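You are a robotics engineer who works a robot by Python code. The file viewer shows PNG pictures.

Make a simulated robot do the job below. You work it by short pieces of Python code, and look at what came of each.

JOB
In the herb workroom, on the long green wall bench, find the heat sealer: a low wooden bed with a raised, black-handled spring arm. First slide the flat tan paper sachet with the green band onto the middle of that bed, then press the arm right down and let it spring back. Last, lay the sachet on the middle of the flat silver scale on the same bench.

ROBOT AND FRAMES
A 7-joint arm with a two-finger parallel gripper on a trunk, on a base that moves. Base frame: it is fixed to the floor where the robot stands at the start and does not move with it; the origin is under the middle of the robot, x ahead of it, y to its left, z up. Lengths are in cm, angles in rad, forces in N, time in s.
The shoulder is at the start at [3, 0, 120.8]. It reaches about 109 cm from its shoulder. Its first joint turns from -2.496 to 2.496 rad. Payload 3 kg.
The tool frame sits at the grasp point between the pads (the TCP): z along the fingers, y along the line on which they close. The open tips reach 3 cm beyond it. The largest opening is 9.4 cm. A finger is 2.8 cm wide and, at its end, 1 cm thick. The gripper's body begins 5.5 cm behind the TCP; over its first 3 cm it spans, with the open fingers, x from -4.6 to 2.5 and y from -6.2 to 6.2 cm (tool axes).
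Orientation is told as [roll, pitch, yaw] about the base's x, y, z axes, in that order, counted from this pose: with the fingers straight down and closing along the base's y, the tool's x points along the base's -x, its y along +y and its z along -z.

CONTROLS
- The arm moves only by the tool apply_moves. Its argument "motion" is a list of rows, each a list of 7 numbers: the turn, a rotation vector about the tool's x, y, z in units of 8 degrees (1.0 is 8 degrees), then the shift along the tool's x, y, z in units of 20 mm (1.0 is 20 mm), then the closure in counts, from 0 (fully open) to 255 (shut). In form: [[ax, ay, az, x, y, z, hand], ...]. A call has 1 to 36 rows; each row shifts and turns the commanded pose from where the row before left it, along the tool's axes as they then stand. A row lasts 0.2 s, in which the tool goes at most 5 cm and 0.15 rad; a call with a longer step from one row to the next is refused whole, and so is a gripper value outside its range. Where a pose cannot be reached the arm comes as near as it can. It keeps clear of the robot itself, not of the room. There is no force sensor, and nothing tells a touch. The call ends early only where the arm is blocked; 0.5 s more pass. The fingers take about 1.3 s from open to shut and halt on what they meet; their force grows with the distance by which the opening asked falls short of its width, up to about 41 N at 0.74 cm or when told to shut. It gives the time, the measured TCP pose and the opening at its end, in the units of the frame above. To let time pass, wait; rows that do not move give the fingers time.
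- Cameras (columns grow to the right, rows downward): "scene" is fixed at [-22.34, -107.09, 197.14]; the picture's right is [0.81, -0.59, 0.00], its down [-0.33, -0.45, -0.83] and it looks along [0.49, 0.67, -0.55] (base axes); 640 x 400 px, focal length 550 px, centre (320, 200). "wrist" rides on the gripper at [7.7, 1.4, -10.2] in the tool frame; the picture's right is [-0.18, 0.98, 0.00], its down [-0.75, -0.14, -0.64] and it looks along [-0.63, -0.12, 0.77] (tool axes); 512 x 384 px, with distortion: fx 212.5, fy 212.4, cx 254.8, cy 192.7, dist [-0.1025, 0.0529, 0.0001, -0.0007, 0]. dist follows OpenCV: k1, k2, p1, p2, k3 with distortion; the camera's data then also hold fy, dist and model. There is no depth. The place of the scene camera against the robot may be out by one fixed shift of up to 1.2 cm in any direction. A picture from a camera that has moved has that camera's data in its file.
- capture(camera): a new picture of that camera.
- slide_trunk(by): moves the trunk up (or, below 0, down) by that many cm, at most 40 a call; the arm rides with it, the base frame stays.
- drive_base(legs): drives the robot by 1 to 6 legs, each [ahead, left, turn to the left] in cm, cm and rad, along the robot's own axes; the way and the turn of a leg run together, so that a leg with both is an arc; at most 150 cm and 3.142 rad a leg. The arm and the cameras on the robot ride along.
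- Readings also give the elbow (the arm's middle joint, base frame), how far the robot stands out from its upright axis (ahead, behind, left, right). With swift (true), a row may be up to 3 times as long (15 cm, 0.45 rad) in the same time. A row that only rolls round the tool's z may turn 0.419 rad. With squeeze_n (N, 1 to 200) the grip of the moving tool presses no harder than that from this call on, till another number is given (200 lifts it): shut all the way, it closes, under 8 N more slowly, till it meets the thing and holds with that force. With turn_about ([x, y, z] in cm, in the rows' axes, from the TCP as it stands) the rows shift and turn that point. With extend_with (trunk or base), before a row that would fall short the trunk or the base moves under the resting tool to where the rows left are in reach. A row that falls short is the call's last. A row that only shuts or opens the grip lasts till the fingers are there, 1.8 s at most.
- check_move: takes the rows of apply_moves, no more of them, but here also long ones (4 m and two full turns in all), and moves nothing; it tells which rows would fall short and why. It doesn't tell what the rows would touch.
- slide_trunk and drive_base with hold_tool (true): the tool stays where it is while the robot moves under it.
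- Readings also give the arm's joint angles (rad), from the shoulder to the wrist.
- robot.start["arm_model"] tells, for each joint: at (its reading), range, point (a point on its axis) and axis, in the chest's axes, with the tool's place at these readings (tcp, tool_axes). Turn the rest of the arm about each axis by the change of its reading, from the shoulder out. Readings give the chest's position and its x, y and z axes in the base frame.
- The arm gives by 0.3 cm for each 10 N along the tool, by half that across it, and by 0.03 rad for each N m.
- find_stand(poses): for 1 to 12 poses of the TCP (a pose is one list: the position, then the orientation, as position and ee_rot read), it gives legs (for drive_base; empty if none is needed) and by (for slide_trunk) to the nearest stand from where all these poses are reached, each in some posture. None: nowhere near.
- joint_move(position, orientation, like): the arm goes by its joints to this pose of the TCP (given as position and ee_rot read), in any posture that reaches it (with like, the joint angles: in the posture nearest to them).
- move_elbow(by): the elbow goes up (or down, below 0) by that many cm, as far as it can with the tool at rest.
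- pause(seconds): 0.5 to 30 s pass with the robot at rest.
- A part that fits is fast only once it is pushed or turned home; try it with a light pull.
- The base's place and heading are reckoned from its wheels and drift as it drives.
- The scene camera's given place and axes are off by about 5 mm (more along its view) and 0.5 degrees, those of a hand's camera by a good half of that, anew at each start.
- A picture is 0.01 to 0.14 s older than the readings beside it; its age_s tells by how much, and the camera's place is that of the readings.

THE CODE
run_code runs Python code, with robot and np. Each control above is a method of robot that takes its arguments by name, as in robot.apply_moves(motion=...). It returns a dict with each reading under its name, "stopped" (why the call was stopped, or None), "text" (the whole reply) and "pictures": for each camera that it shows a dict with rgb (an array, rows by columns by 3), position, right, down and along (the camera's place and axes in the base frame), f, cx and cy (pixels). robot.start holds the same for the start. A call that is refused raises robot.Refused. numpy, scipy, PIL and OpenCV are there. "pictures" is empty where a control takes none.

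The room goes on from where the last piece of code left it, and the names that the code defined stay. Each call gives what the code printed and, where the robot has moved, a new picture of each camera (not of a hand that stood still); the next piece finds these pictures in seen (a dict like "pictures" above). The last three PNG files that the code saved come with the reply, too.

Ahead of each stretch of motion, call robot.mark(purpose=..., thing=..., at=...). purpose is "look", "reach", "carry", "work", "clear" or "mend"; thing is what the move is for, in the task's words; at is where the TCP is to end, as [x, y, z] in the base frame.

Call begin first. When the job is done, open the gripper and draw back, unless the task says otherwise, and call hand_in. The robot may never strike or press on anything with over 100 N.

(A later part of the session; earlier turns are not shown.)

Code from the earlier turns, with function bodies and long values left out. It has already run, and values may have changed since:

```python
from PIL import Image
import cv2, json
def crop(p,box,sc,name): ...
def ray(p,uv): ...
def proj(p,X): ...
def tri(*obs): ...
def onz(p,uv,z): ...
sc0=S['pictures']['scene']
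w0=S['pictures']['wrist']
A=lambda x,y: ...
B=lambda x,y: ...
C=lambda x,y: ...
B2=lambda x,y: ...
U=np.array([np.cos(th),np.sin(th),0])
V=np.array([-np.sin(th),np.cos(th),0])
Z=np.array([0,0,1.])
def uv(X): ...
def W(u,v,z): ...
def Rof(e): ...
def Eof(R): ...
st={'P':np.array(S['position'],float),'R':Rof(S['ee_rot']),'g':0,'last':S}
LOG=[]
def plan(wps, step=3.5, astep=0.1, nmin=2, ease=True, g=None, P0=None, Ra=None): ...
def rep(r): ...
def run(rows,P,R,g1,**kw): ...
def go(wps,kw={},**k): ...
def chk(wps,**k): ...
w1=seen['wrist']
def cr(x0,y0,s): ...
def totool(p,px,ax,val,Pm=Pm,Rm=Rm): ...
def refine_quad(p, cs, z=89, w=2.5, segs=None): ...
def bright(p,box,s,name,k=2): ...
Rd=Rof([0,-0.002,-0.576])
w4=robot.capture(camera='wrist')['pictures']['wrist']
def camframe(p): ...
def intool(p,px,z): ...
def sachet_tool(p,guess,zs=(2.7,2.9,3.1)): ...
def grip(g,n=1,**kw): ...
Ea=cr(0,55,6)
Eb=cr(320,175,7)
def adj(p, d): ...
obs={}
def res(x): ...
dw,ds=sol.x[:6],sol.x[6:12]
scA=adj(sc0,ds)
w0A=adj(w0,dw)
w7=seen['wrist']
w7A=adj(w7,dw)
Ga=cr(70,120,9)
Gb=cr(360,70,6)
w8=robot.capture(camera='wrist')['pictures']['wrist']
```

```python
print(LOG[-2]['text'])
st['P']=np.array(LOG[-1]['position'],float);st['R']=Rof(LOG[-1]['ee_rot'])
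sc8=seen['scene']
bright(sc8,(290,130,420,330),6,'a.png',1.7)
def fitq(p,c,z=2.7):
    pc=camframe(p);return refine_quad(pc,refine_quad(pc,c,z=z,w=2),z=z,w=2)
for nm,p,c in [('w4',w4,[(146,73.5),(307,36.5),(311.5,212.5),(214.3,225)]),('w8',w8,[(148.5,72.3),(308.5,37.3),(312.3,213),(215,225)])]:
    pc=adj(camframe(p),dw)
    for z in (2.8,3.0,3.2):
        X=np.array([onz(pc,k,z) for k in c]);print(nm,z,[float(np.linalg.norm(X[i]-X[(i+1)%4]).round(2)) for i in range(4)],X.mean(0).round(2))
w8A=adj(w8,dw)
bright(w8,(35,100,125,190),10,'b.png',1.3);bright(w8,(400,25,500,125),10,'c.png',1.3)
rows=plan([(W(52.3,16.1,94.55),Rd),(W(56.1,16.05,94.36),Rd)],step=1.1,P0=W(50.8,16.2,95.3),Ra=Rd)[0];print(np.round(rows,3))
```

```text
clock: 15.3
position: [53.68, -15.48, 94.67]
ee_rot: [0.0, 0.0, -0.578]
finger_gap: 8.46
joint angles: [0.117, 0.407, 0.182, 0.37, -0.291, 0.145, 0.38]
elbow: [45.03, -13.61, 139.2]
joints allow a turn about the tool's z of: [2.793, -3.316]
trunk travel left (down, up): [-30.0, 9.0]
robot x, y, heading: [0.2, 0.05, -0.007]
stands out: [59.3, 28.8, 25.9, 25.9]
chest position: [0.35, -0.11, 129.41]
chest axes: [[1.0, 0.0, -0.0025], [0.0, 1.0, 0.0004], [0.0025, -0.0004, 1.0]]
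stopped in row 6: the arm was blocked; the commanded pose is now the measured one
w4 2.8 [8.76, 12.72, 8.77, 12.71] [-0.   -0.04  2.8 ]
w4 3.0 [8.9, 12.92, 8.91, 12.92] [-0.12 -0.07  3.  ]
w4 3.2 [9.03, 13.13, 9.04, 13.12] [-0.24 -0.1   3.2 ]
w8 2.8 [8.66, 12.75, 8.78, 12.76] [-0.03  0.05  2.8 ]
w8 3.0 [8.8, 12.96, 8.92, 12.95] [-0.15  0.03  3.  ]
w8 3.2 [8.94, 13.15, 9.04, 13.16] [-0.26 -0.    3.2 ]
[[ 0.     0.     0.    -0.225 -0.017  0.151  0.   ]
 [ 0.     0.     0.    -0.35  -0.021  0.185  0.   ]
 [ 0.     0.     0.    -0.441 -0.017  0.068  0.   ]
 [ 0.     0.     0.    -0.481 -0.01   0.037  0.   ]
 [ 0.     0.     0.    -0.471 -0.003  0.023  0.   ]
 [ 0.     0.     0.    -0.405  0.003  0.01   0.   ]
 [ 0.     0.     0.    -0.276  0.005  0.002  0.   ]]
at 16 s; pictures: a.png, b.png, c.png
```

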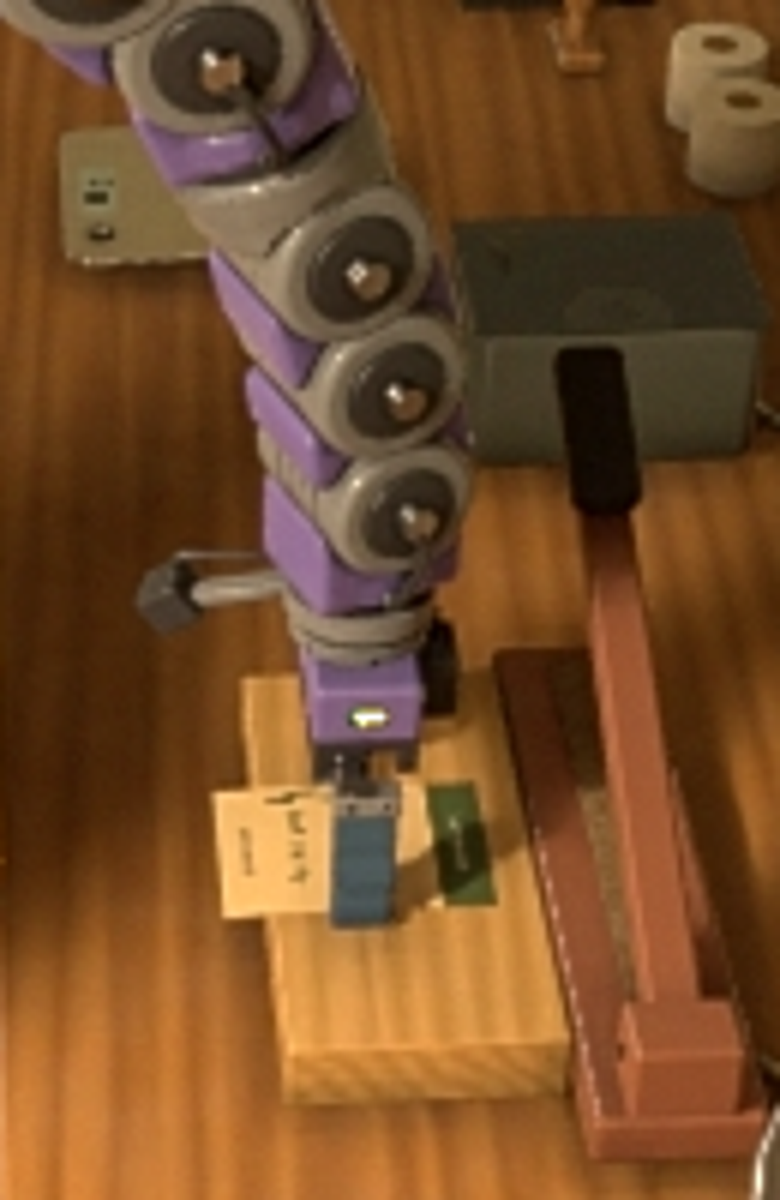

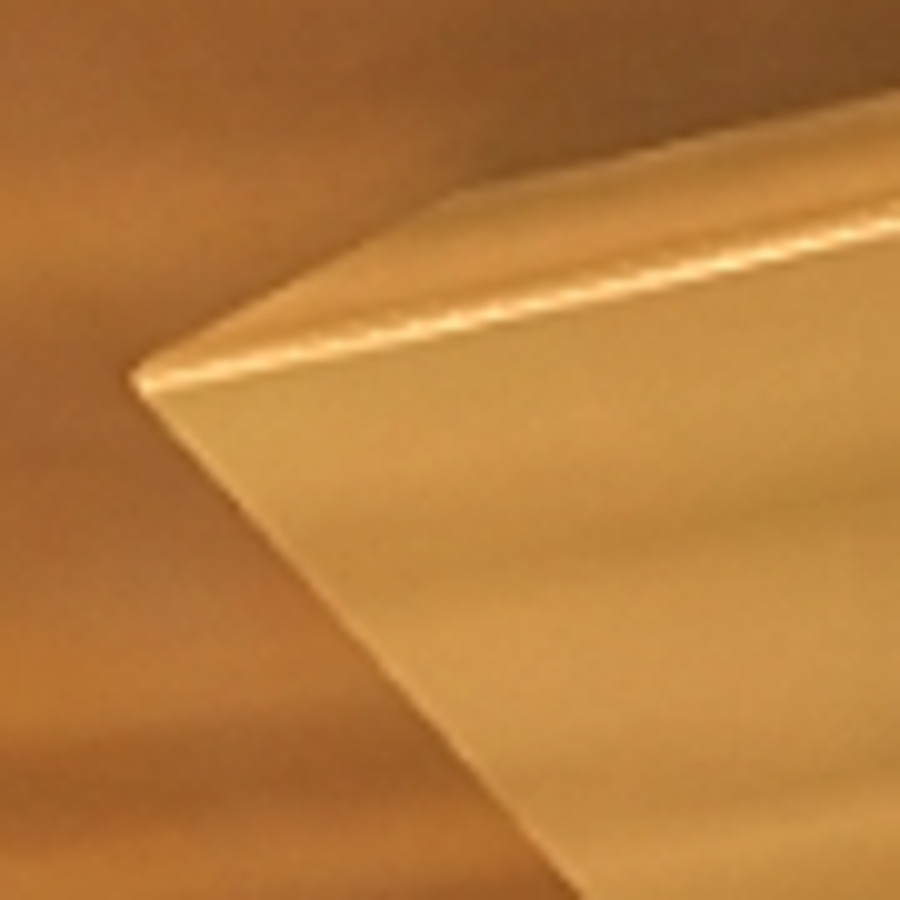

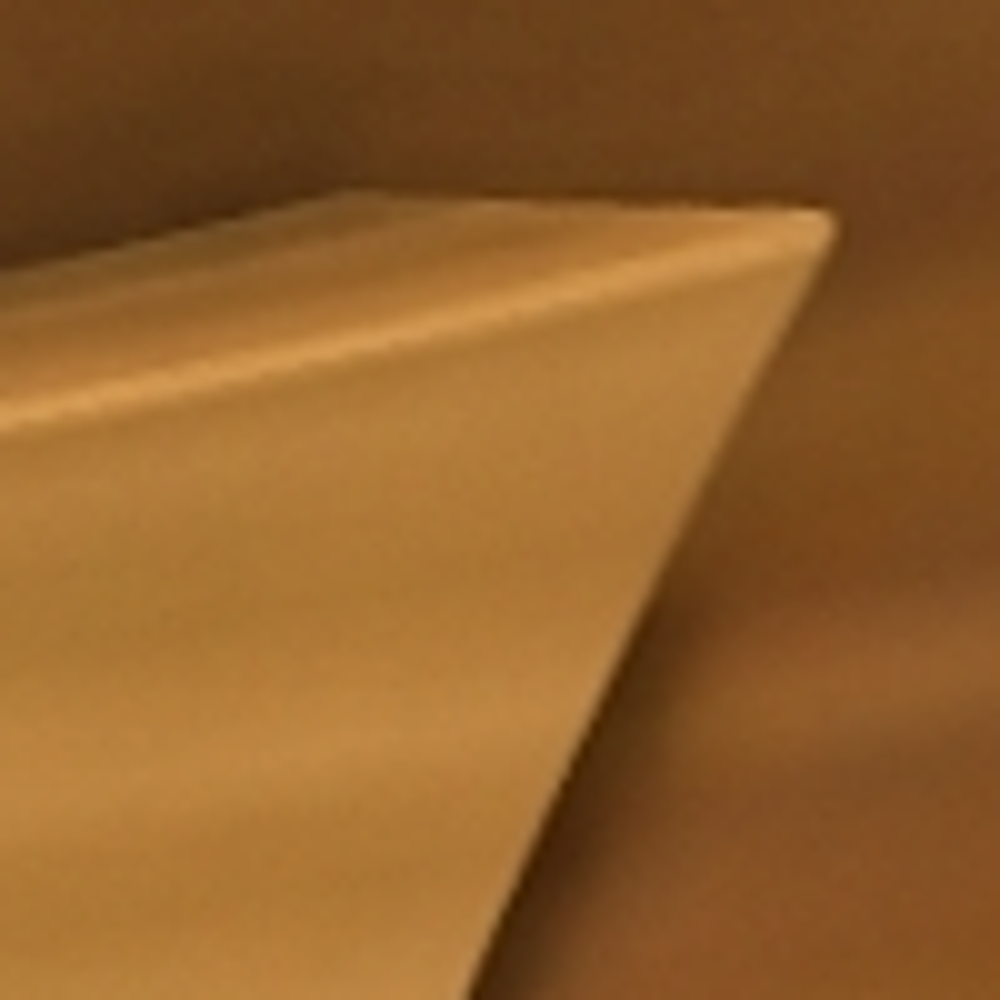

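```python
c8=[(148.5,72.3),(308.5,37.3),(312.3,213),(215,225)]
Ha=cr(35,100,10);Hb=cr(400,25,10)
for z in (91.5,91.7):
    print([uv(onz(w8A,k,z)).tolist() for k in c8],uv(onz(w8A,Ha(130,380),z)),uv(onz(w8A,Hb(840,218),z)))
print(uv(onz(w8A,Ha(455,195),88)),uv(onz(w8A,Hb(345,190),88)))
robot.mark(purpose='mend',thing='tan paper sachet with the green band',at=[float(x) for x in W(56.0,16.0,94.7)])
P8=st['P'].copy()
r=run([[0,0,0,0,0,0.06,0],[0,0,0,0,0,0,26]],P8-0.12*Z,st['R'],26)
```

```text
[[47.09, 11.58, 91.5], [47.18, 20.4, 91.5], [60.13, 20.27, 91.5], [60.04, 11.37, 91.5]] [49.32  2.72 91.5 ] [49.4  29.15 91.5 ]
[[47.07, 11.68, 91.7], [47.17, 20.35, 91.7], [59.92, 20.23, 91.7], [59.82, 11.46, 91.7]] [49.27  2.96 91.7 ] [49.35 28.97 91.7 ]
[49.32  2.62 88.  ] [49.38 29.16 88.  ]
t 17.3 stopped None pos [53.72, -15.33, 94.64] uvz [53.5  16.08 94.64] cmd [53.56 15.95 94.55] rot [-0.001, 0.002, -0.576] err [ 0.001  0.002 -0.002] gap 8.29
   q [0.115, 0.408, 0.182, 0.368, -0.29, 0.145, 0.382] elbow [45.16, -13.88, 139.38] trunk [-30.0, 9.0] base [0.2, 0.06, -0.007]
at 17 s; pictures: scene, wrist
```

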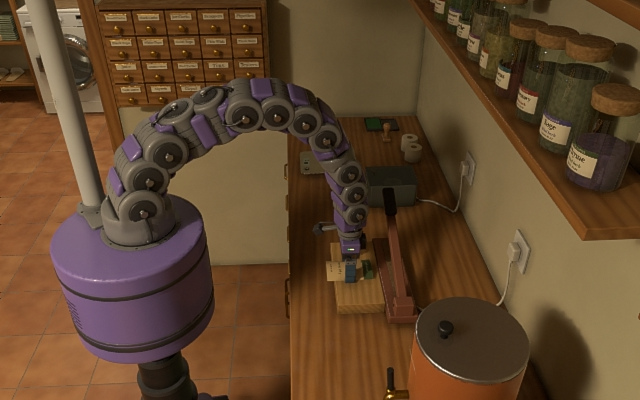

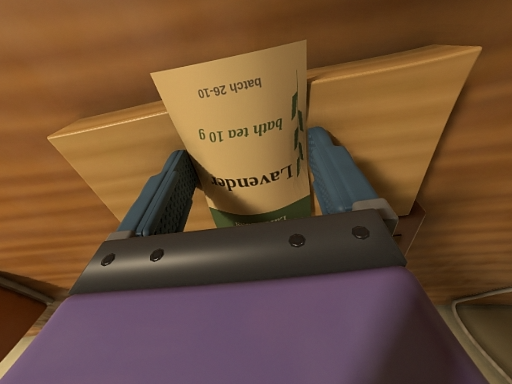

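```python
robot.mark(purpose='carry',thing='tan paper sachet with the green band',at=[float(x) for x in W(56.0,15.95,94.75)])
r=go([(W(53.9,15.95,94.98),Rd),(W(55.7,15.95,94.98),Rd),(W(56.0,15.95,94.72),Rd)],step=0.7)
if r['stopped'] is None:
    robot.mark(purpose='clear',thing='tan paper sachet with the green band',at=[float(x) for x in W(56.0,15.95,94.75)])
    r=grip(0,n=1)
    w9=robot.capture(camera='wrist')['pictures']['wrist']
    bright(w9,(135,20,345,240),5,'a.png',1.3)
```

```text
t 19.0 stopped None pos [55.98, -16.84, 94.6] uvz [56.22 16.03 94.6 ] cmd [56.   15.95 94.72] rot [-0.001, 0.004, -0.576] err [ 0.001  0.006 -0.   ] gap 8.42
   q [0.08, 0.422, 0.211, 0.332, -0.239, 0.178, 0.3] elbow [45.86, -13.68, 138.41] trunk [-30.0, 9.0] base [0.2, 0.06, -0.007]
t 19.5 stopped None pos [55.79, -16.7, 94.56] uvz [55.98 16.05 94.56] cmd [56.   15.95 94.72] rot [-0.001, 0.004, -0.576] err [ 0.001  0.006 -0.   ] gap 9.37
   q [0.08, 0.422, 0.209, 0.333, -0.241, 0.178, 0.302] elbow [45.86, -13.68, 138.41] trunk [-30.0, 9.0] base [0.2, 0.06, -0.007]
at 20 s; pictures: scene, wrist, a.png
```

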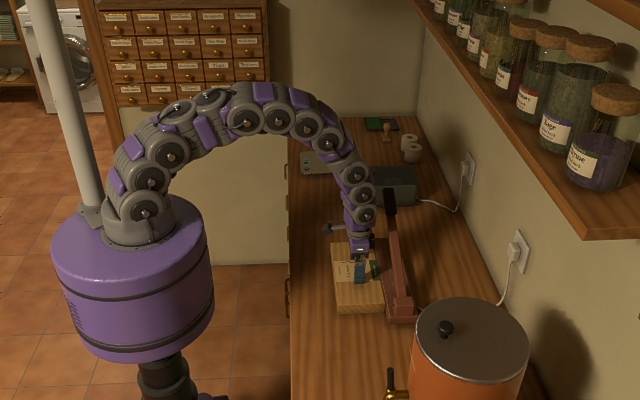

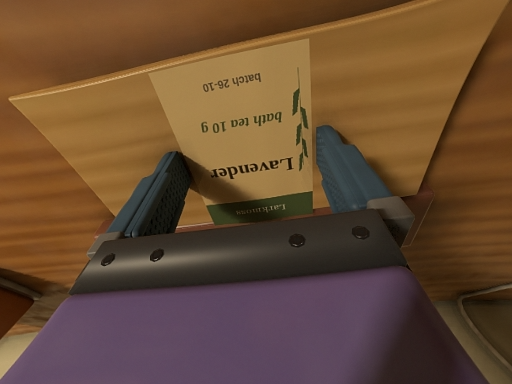

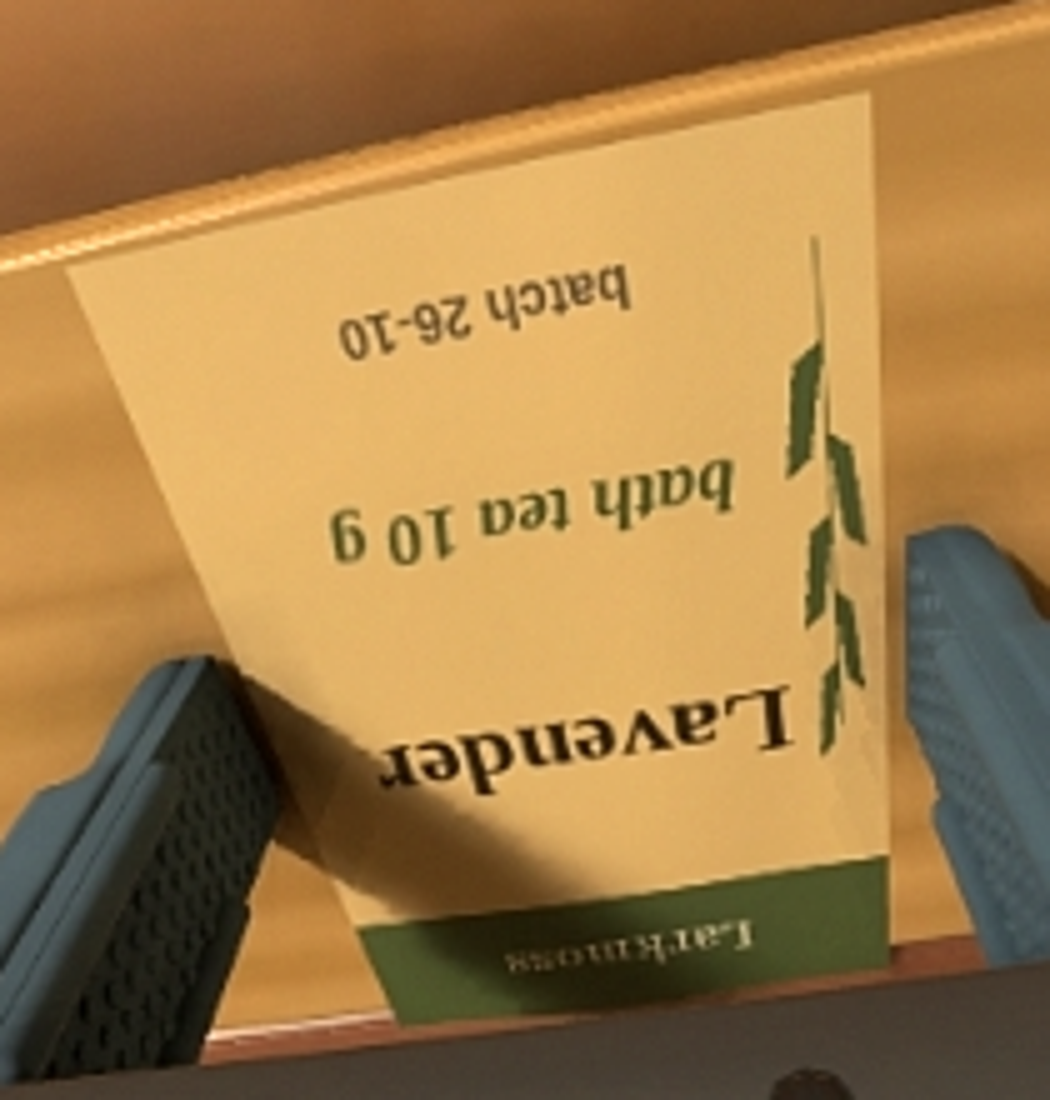

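```python
def onu(p,px,u):
    o,d=ray(p,px);return uv(o+d*(u-o@U)/(d@U))
def onv(p,px,v):
    o,d=ray(p,px);return uv(o+d*(v-o@V)/(d@V))
P9=np.array(st['last']['position'])
w9A=adj(w9,dw)
print('arm top front edge',[onu(w0A,Ea(*k),65.2).tolist() for k in [(143,517),(580,835)]])
print('handle top front edge',[onu(w0A,Ea(*k),64.9).tolist() for k in [(590,855),(715,940)]])
print('arm bottom front edge',[onu(w0A,Ea(*k),65.2).tolist() for k in [(200,500),(690,852)]],'pad end',[onu(w0A,Ea(*k),65.6).tolist() for k in [(712,850),(713,875)]])
for u in (64.9,):print('handle scene',[onu(scA,Eb(*k),u).tolist() for k in [(462,266),(449,92)]])
print('handle near corners',onv(scA,Eb(455,268),23.7),onv(scA,Eb(538,266),23.7))
print('post',uv(onz(scA,Eb(526,855),95.2)),uv(onz(scA,Eb(640,852),95.2)),uv(onz(scA,Eb(535,912),95.2)),uv(onz(scA,Eb(657,908),95.2)))
bright(sc0,(372,180,412,225),22,'a.png',3)
bright(w0,(80,160,140,225),15,'b.png',2)
```

```text
arm top front edge [[65.2, 1.22, 94.71], [65.2, 23.08, 105.38]]
handle top front edge [[64.9, 24.04, 106.47], [64.9, 29.79, 108.88]]
arm bottom front edge [[65.2, 1.63, 92.68], [65.2, 26.91, 104.75]] pad end [[65.6, 27.4, 103.99], [65.6, 28.02, 105.25]]
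handle scene [[64.9, 24.33, 105.61], [64.9, 29.71, 110.62]]
handle near corners [ 64.49  23.7  105.97] [ 67.91  23.7  105.91]
post [64.25  0.9  95.2 ] [68.53  0.79 95.2 ] [64.07 -2.06 95.2 ] [68.58 -2.15 95.2 ]
at 20 s; pictures: a.png, b.png
```

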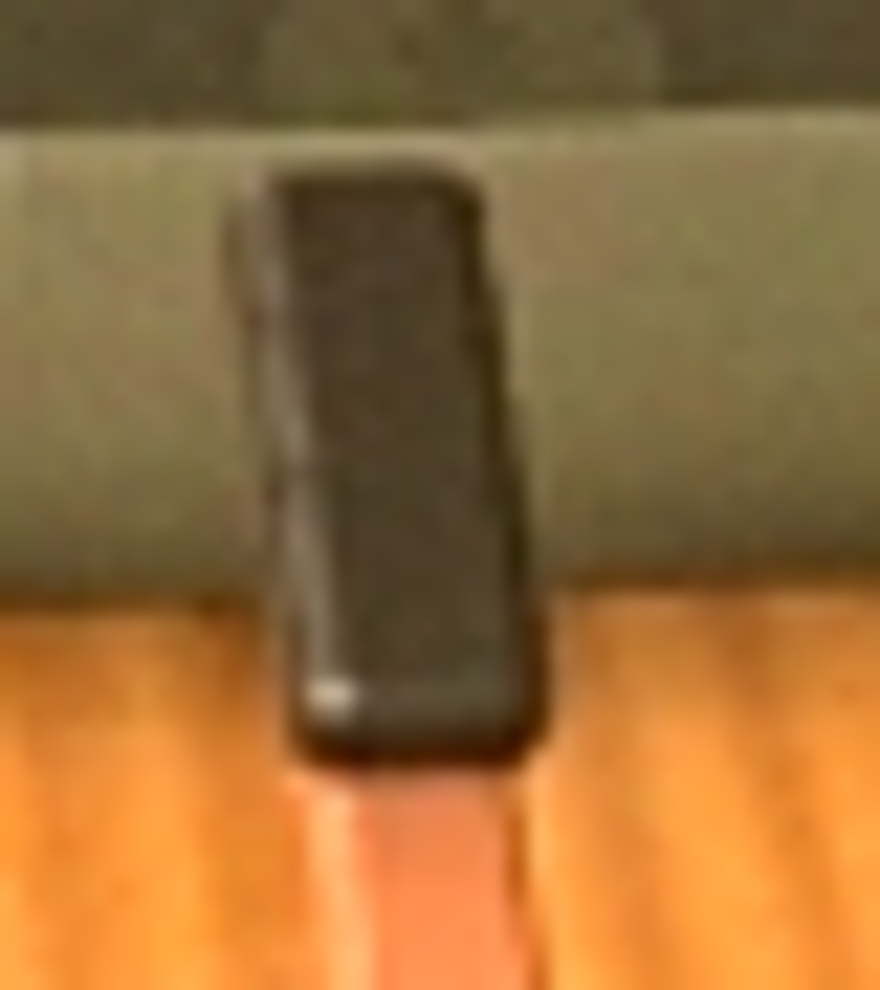

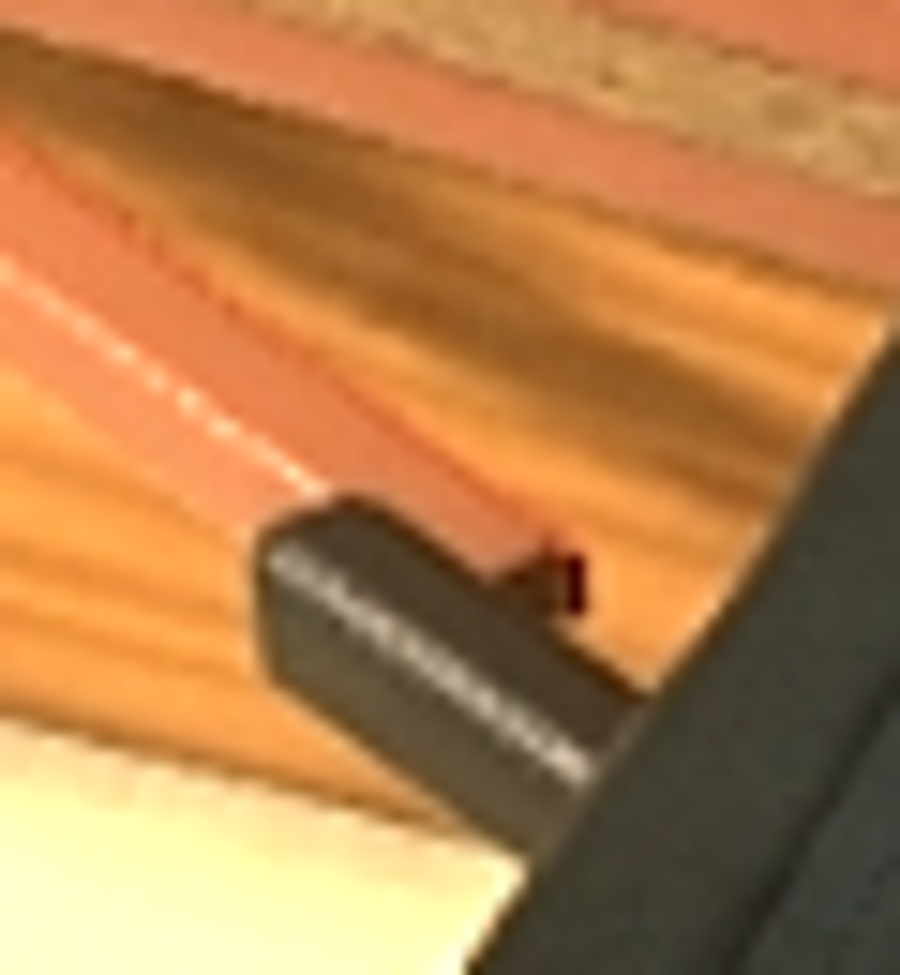

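```python
Ka=cr(372,180,22)
def online(p,px,p0,ang):
    o,d=ray(p,px);n=-np.sin(ang)*V+np.cos(ang)*Z
    return uv(o+d*((W(*p0)-o)@n)/(d@n))
for px in [Ka(330,695),Ka(530,690),Ka(262,178),Ka(470,178)]: print(online(scA,px,(0,23.8,106.9),0.45))
Kb=cr(80,160,15)
print(uv(tri((scA,Ka(330,695)),(w0A,Kb(280,560)))[0]))
wps=[(W(56.0,15.95,97.5),Rd),(W(56.3,19,107),Rd),(W(59,24.5,114.3),Rd),(W(63.5,26.8,115.2),Rd),(W(66.3,27.3,114.0),Rd)]
rows,P,R,g=plan(wps,step=2.8)
for i,row in enumerate(rows): row[6]=int(np.clip((i-2)/8,0,1)*255)
print(len(rows),robot.check_move(motion=rows)['text'])
robot.mark(purpose='reach',thing='black-handled spring arm of the heat sealer',at=[float(x) for x in W(66.3,27.3,112)])
r=run(rows,P,R,255,squeeze_n=30)
```

```text
[ 64.98  23.44 106.72]
[ 67.58  23.4  106.71]
[ 64.98  30.5  110.13]
[ 67.74  30.39 110.08]
[ 65.07  24.01 106.29]
15 every row is in reach
t 23.0 stopped None pos [70.78, -12.77, 113.97] uvz [ 66.48  27.44 113.97] cmd [ 66.3  27.3 114. ] rot [-0.003, 0.002, -0.571] err [ 0.003  0.004 -0.005] gap 1.28
   q [-0.019, 0.426, 0.145, 0.12, -0.086, 0.456, 0.33] elbow [50.0, -7.73, 146.59] trunk [-30.0, 9.0] base [0.21, 0.06, -0.007]
at 23 s; pictures: scene, wrist
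```

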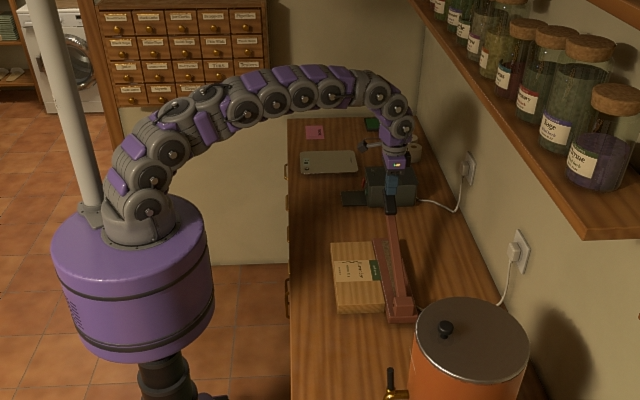

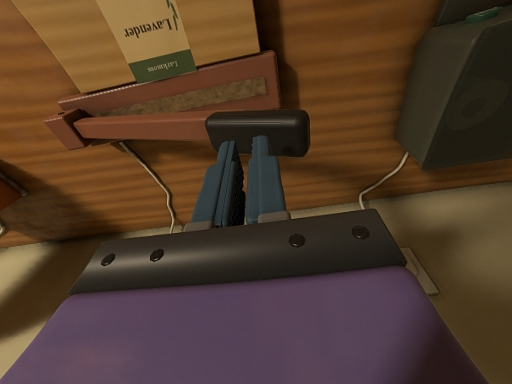

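```python
w10=seen['wrist'];w10A=adj(w10,dw);r10=st['last']
bright(w10,(190,90,330,180),7.5,'a.png',2.2)
bright(w10,(30,0,300,160),4,'b.png',1.5)
```

```text
at 23 s; pictures: a.png, b.png
```

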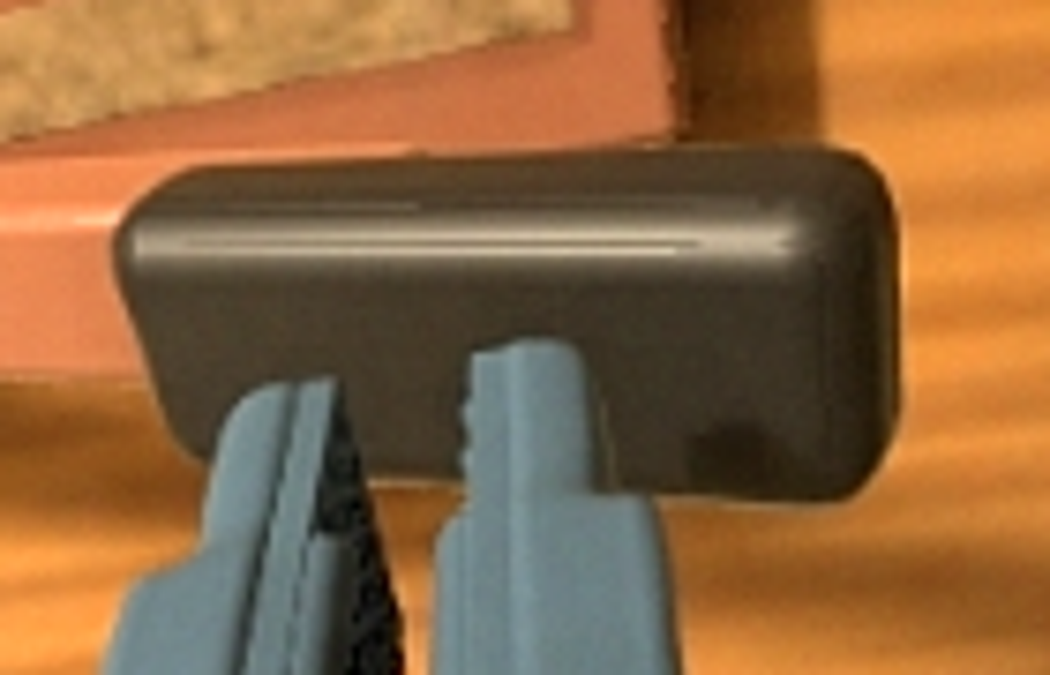

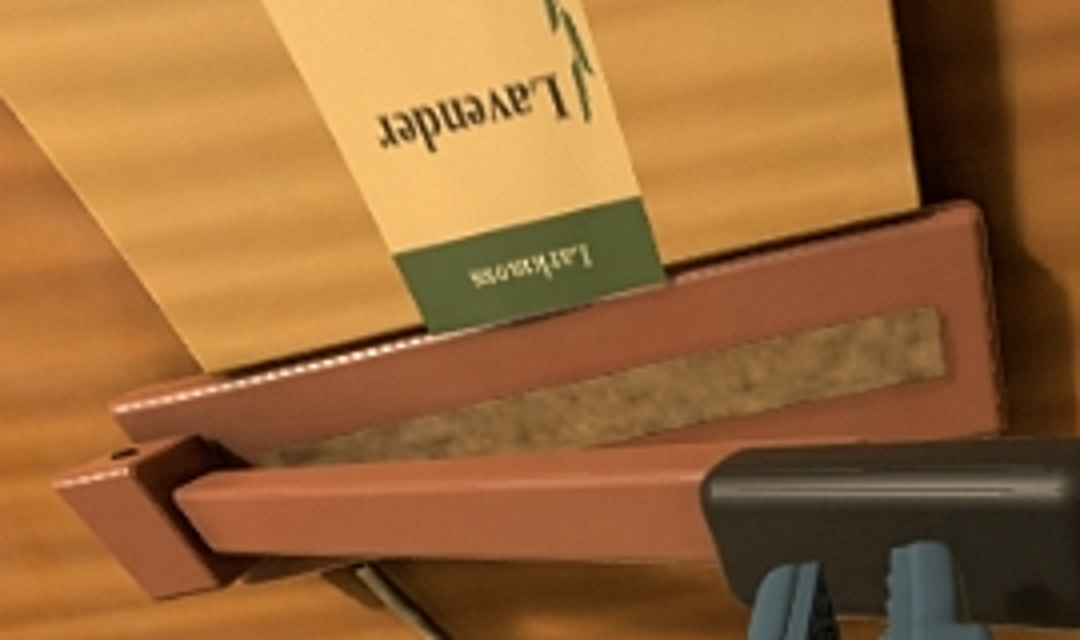

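```python
La=cr(190,90,7.5);Lb=cr(30,0,4)
print('strip',uv(onz(w10A,Lb(940,308),91.6)),uv(onz(w10A,Lb(946,374),91.6)))
print('red',uv(onz(w10A,Lb(978,205),91.4)),uv(onz(w10A,Lb(1000,432),91.4)))
print('sachet back',uv(onz(w10A,Lb(430,334),91.7)),uv(onz(w10A,Lb(667,281),91.7)),'bed back',uv(onz(w10A,Lb(206,373),91.6)),uv(onz(w10A,Lb(919,207),91.6)))
print('pin',uv(tri((w10A,Lb(124,454)),(w0A,obs['pin']['w0']),(scA,obs['pin']['s']))[0]))
print('handle near front top',[ (uv(a),b) for a,b in [tri((w10A,La(135,240)),(w0A,Kb(280,560)),(scA,Ka(330,695)))]])
print('handle far front top',[ (uv(a),b) for a,b in [tri((w10A,La(850,245)),(scA,Ka(270,178)))]])
for z0 in (106.4,106.9):
  print([online(w10A,La(*k),(0,23.8,z0),0.45).tolist() for k in [(135,240),(180,455),(850,245),(850,490)]])
print('arm',[onu(w10A,Lb(*k),65.2).tolist() for k in [(178,493),(700,478)]])
```

```text
strip [65.4  29.52 91.6 ] [67.63 29.37 91.6 ]
red [62.57 31.25 91.4 ] [70.15 31.06 91.4 ]
sachet back [62.61 11.66 91.7 ] [62.75 20.54 91.7 ] bed back [62.17  2.78 91.6 ] [62.25 29.33 91.6 ]
pin [63.7  -0.52 93.6 ]
handle near front top [(array([ 65.06,  24.01, 106.29]), [0.03, 0.02, 0.04])]
handle far front top [(array([ 65.26,  31.55, 109.43]), [0.03, 0.03])]
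[[64.94, 24.11, 106.55], [67.76, 23.72, 106.36], [64.95, 31.43, 110.09], [67.53, 31.32, 110.03]]
[[64.74, 24.28, 107.13], [67.47, 23.91, 106.95], [64.75, 31.36, 110.55], [67.25, 31.25, 110.5]]
arm [[65.2, 1.49, 94.83], [65.2, 23.46, 105.0]]
at 23 s; pictures: none, as the robot has not moved
```

```python
def arc(t,u=66.35,a=32.3,n=1.6):
    return W(u,-0.5+a*np.cos(t)-n*np.sin(t)-0.9,93.6+a*np.sin(t)+n*np.cos(t)+3.0)
wps=[(W(66.3,27.25,112.2),Rd)]+[(arc(t),Rd) for t in np.linspace(0.41,-0.012,9)]
print([uv(p).tolist() for p,_ in wps])
chk(wps,step=1.4)
robot.mark(purpose='work',thing='black-handled spring arm of the heat sealer',at=[float(x) for x in wps[-1][0]])
r=go(wps,step=1.4)
```

```text
[[66.3, 27.25, 112.2], [66.35, 27.59, 110.94], [66.35, 28.3, 109.39], [66.35, 28.93, 107.81], [66.35, 29.48, 106.2], [66.35, 29.95, 104.55], [66.35, 30.32, 102.89], [66.35, 30.61, 101.21], [66.35, 30.81, 99.51], [66.35, 30.92, 97.81]]
16 every row is in reach
t 26.6 stopped None pos [72.5, -9.7, 98.73] uvz [66.27 30.96 98.73] cmd [66.35 30.92 97.81] rot [0.005, 0.0, -0.574] err [-0.005  0.002 -0.002] gap 0.0
   q [-0.037, 0.552, 0.122, 0.052, 0.026, 0.426, 0.358] elbow [52.47, -5.57, 132.6] trunk [-30.0, 9.0] base [0.22, 0.06, -0.007]
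at 27 s; pictures: scene, wrist
```

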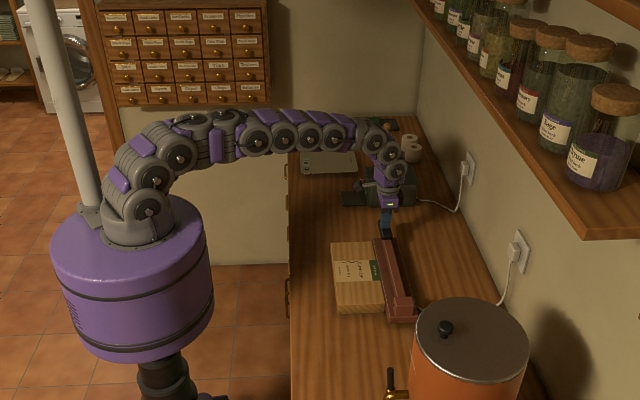

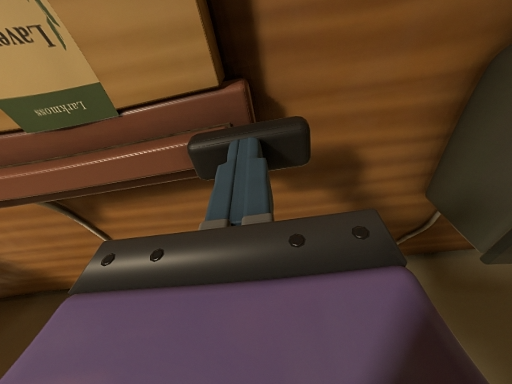

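```python
w11=seen['wrist'];w11A=adj(w11,dw);sc11=seen['scene'];r11=st['last']
bright(w11,(0,60,330,220),3.5,'a.png',2)
bright(sc11,(360,200,430,330),8,'b.png',2)
bright(w11,(150,90,270,190),9,'c.png',2.5)
```

```text
at 27 s; pictures: a.png, b.png, c.png
```

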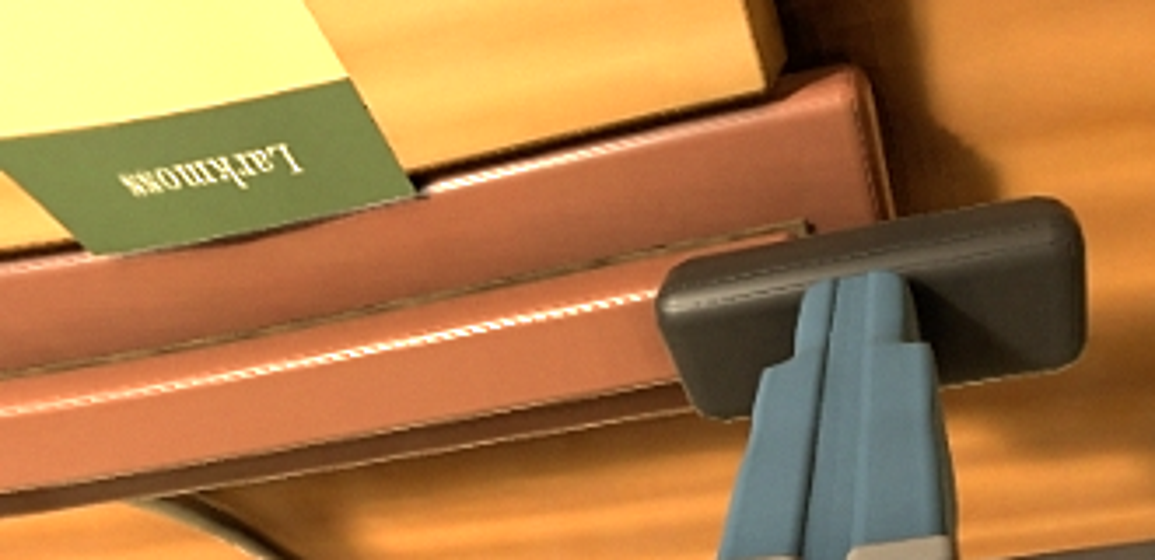

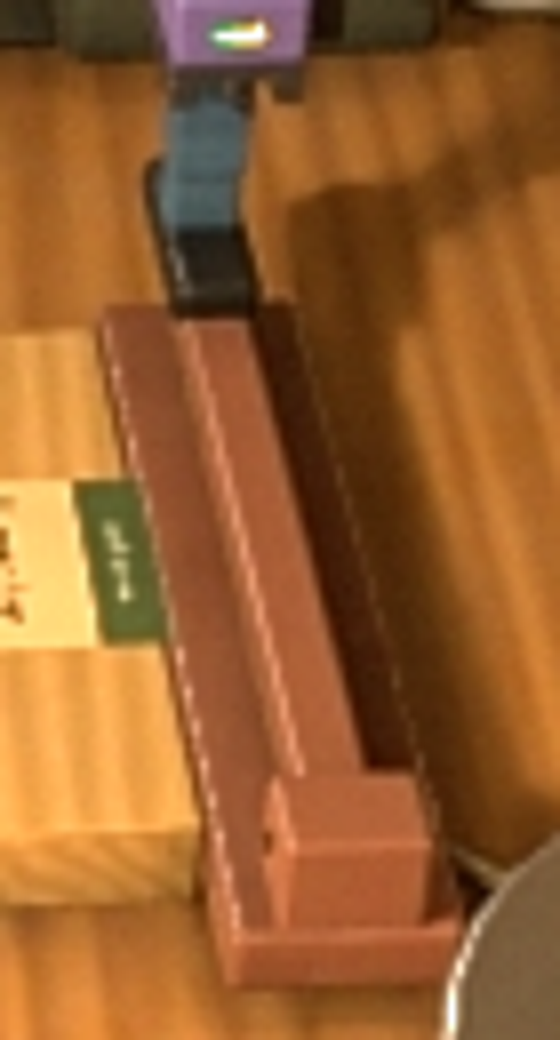

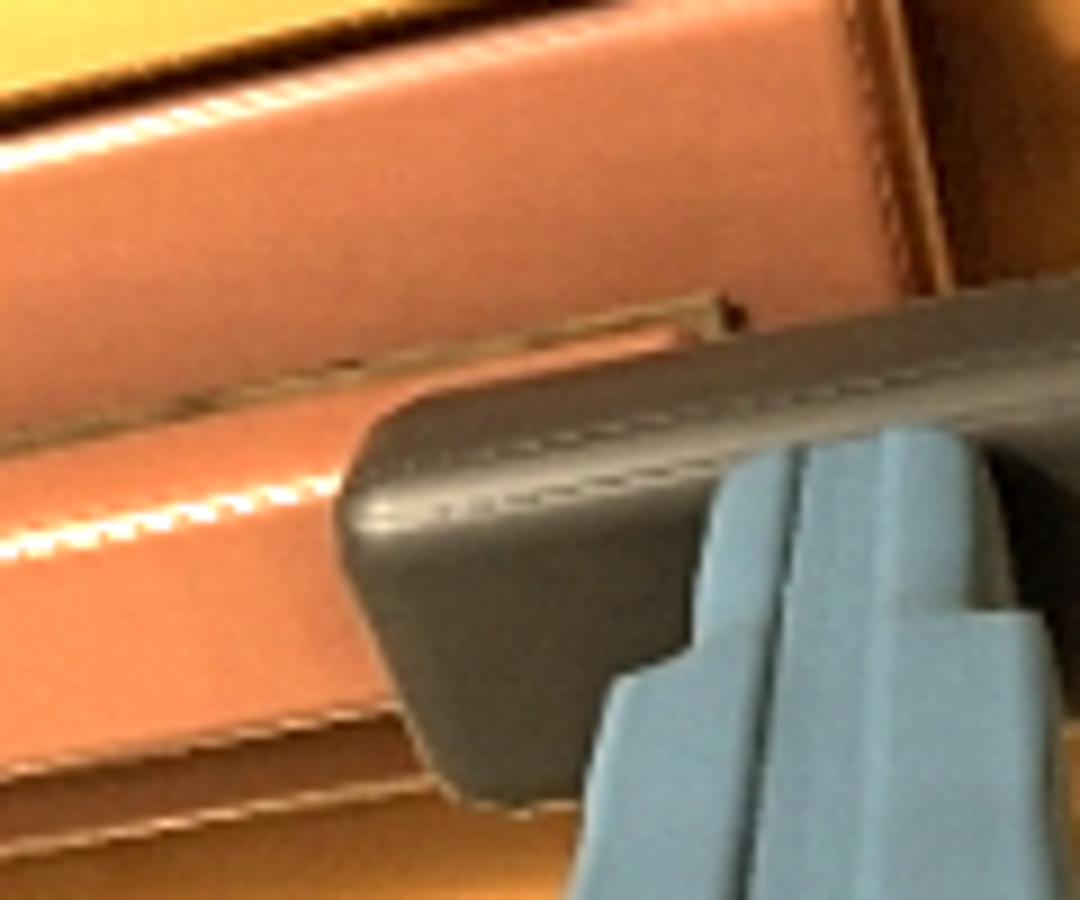

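```python
r=go([(st['P']-0.4*Z,Rd)],nmin=2,step=0.3)
w12=robot.capture(camera='wrist')['pictures']['wrist']
bright(w12,(150,90,270,190),9,'c.png',2.5)
def shift(p,q,box):
    a=cv2.cvtColor(p['rgb'],cv2.COLOR_RGB2GRAY).astype(np.float32)[box[1]:box[3],box[0]:box[2]]
    b=cv2.cvtColor(q['rgb'],cv2.COLOR_RGB2GRAY).astype(np.float32)[box[1]:box[3],box[0]:box[2]]
    M=np.eye(2,3,dtype=np.float32);cv2.findTransformECC(a,b,M,cv2.MOTION_TRANSLATION,(3,100,1e-6),None,3);return M[:,2].round(2)
print('sachet corner',shift(w11,w12,(70,70,135,125)),'base corner',shift(w11,w12,(205,60,265,105)),'handle end',shift(w11,w12,(280,108,320,175)))
```

```text
t 27.2 stopped None pos [72.5, -9.7, 98.72] uvz [66.27 30.96 98.72] cmd [66.35 30.92 97.41] rot [0.005, -0.002, -0.574] err [-0.005  0.    -0.002] gap 0.0
   q [-0.035, 0.559, 0.12, 0.042, 0.03, 0.435, 0.36] elbow [52.68, -5.65, 132.19] trunk [-30.0, 9.0] base [0.19, 0.06, -0.007]
sachet corner [ 0.05 -0.04] base corner [ 0.06 -0.05] handle end [0.01 0.02]
at 27 s; pictures: scene, wrist, c.png
```

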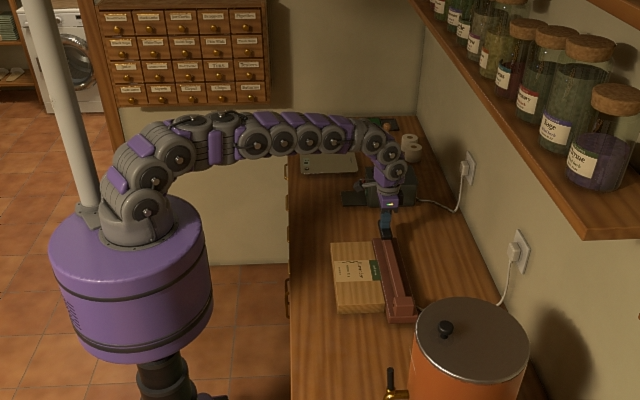

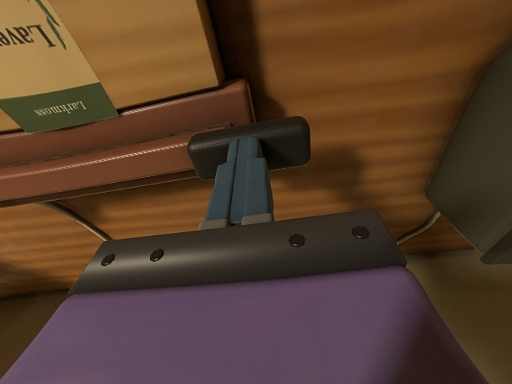

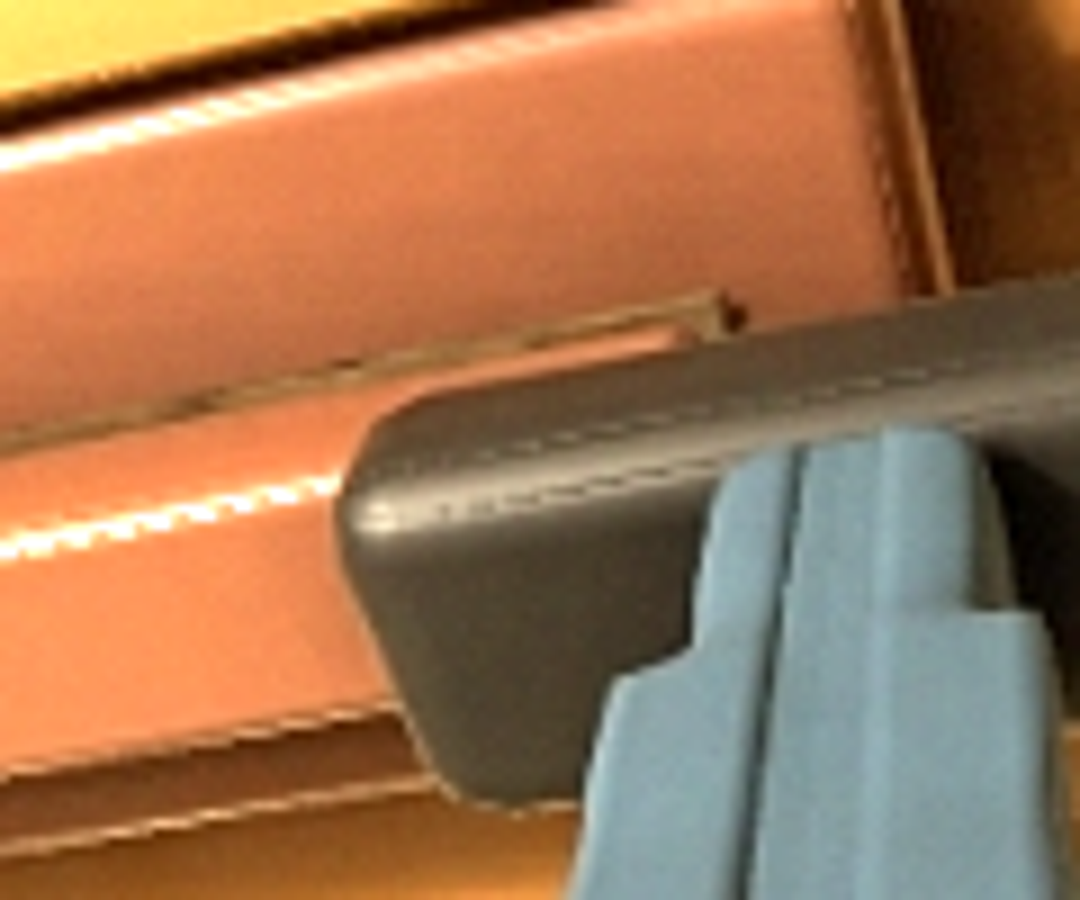

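```python
wps=[(arc(t)+0.3*Z,Rd) for t in np.linspace(0.02,0.44,6)]+[(W(65.6,26.9,114.0),Rd)]
rows1,P1,R1,_=plan(wps,step=2.4)
wps2=[(W(62,25.5,114.3),Rd),(W(58.3,21.5,111.5),Rd),(W(56.3,17,104),Rd),(W(56.1,16.05,96.0),Rd)]
rows,P,R,_=plan(wps+wps2,step=2.3)
p=st['P'].copy();k0=None
for i,row in enumerate(rows):
    p=p+Rd@np.array(row[3:6])*2
    if k0 is None and p@U<63.5: k0=i
    row[6]=255 if k0 is None else int(np.clip(1-(i-k0+1)/5,0,1)*255)
    print(i,uv(p),row[6])
print(robot.check_move(motion=rows)['text'])
robot.mark(purpose='clear',thing='black-handled spring arm of the heat sealer',at=[float(x) for x in W(62,25.5,114.3)])
ksplit=k0+1
Pk=st['P']+sum(Rd@np.array(rw[3:6])*2 for rw in rows[:ksplit])
r=run(rows[:ksplit],Pk,R,rows[ksplit-1][6],squeeze_n=200)
if r['stopped'] is None:
    robot.mark(purpose='reach',thing='tan paper sachet with the green band',at=[float(x) for x in W(56.1,16.05,94.6)])
    r=go(wps2[1:],step=2.6,g=0) if False else None
    rows2,P,R,_=plan(wps2[1:],step=2.4)
    for i,row in enumerate(rows2): row[6]=int(np.clip(1-(i+1)/4,0,1)*st['g'])
    r=run(rows2,P,R,0)
```

```text
0 [66.35 30.9  98.29] 255
1 [66.35 30.85 99.36] 255
2 [ 66.35  30.73 100.61] 255
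3 [ 66.35  30.53 102.02] 255
4 [ 66.35  30.24 103.57] 255
5 [ 66.35  29.85 105.23] 255
6 [ 66.35  29.33 106.98] 255
7 [ 66.35  28.67 108.79] 255
8 [ 66.41  27.8  110.63] 255
9 [ 66.24  27.08 112.55] 255
10 [ 65.29  26.8  114.07] 255
11 [ 63.15  26.07 114.27] 204
12 [ 61.28  24.97 114.19] 153
13 [ 59.8   23.49 113.31] 102
14 [ 58.65  21.99 112.  ] 50
15 [ 57.84  20.76 110.68] 0
16 [ 57.21  19.51 109.08] 0
17 [ 56.74  18.36 107.33] 0
18 [ 56.44  17.48 105.55] 0
19 [ 56.29  16.97 103.87] 0
20 [ 56.22  16.67 102.27] 0
21 [ 56.17  16.42 100.75] 0
22 [56.13 16.24 99.33] 0
23 [56.11 16.12 98.05] 0
24 [56.1  16.07 96.93] 0
25 [56.1  16.05 96.  ] 0
every row is in reach
t 30.4 stopped None pos [67.22, -12.31, 114.33] uvz [ 63.24  25.91 114.33] cmd [ 63.15  26.07 114.27] rot [0.005, -0.002, -0.574] err [-0.005  0.    -0.002] gap 1.91
   q [-0.009, 0.374, 0.152, 0.204, -0.134, 0.394, 0.356] elbow [47.58, -8.36, 149.64] trunk [-30.0, 9.0] base [0.21, 0.06, -0.007]
t 33.7 stopped None pos [55.92, -16.8, 95.61] uvz [56.14 16.03 95.61] cmd [56.1  16.05 96.  ] rot [-0.001, 0.002, -0.573] err [ 0.001  0.004 -0.003] gap 9.4
   q [0.103, 0.414, 0.192, 0.337, -0.236, 0.182, 0.307] elbow [45.93, -14.07, 139.68] trunk [-30.0, 9.0] base [0.2, 0.06, -0.007]
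at 34 s; pictures: scene, wrist
```

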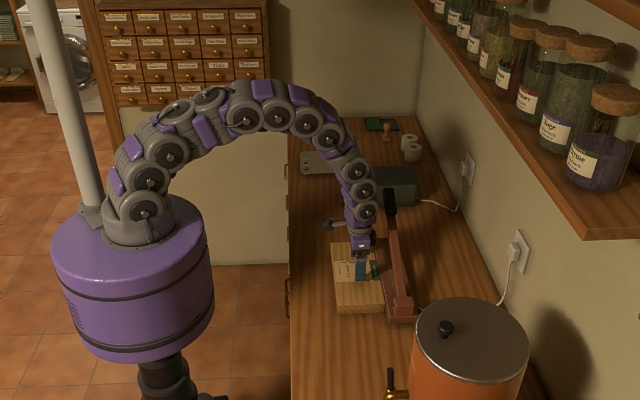

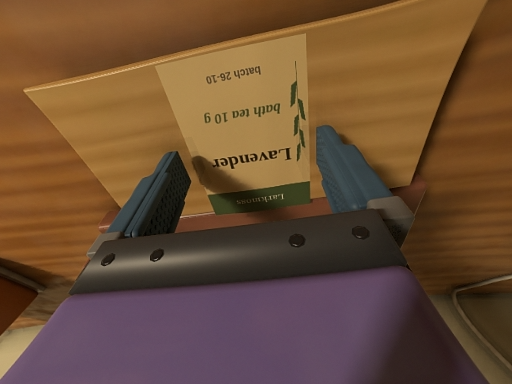

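```python
w13=seen['wrist'];sc13=seen['scene']
def sach(p,c,z0):
    pc=adj(camframe(p),dw)
    q=refine_quad(pc,refine_quad(pc,c,z=z0,w=2),z=z0,w=2)
    X=np.array([onz(pc,k,z0) for k in q]);L=[float(np.linalg.norm(X[i]-X[(i+1)%4])) for i in range(4)]
    k=44.0/sum(L);cz=pc['position'][2];z=cz+(z0-cz)*k
    X=np.array([onz(pc,kk,z) for kk in q]);d=X[0]+X[1]-X[2]-X[3]
    print('centre',X.mean(0).round(2),'sides',(np.array(L)*k).round(2),'yaw',round(float(np.arctan2(d[1],d[0])),3));return q
sach(w4,[(146,73.5),(307,36.5),(311.5,212.5),(214.3,225)],3.0)
sach(w9,[(147.8,73),(308.5,38),(312.3,213),(215,225)],3.0)
sach(w13,[(154.5,65.5),(305.5,33),(310,202.5),(215.5,214.5)],4.2)
bright(w13,(135,15,345,235),5,'a.png',1.3)
a=np.concatenate([sc0['rgb'][175:330,360:430],sc13['rgb'][175:330,360:430]],1)
Image.fromarray(np.clip(a*1.8,0,255).astype(np.uint8)).resize((140*6,155*6),Image.BICUBIC).save('b.png')
w1A=adj(w1,dw)
bright(w1,(430,80,512,210),8,'c.png',2)
for v in (82.8,):
  print(robot.find_stand(poses=[list(W(52.5,v,92.6))+[0,0,-0.576],list(W(50,v,105))+[0,0,-0.576]])['text'])
```

```text
centre [-0.18 -0.07  3.04] sides [ 8.95 13.01  8.98 13.05] yaw -0.002
centre [-0.22 -0.01  3.04] sides [ 8.93 13.06  8.99 13.02] yaw 0.005
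centre [-0.04  0.01  4.16] sides [ 8.93 13.01  9.   13.07] yaw 0.01
legs: [[22.5, 30.0, 0.0]]
by: 0.0
at 34 s; pictures: scene, wrist, a.png, b.png, c.png
```

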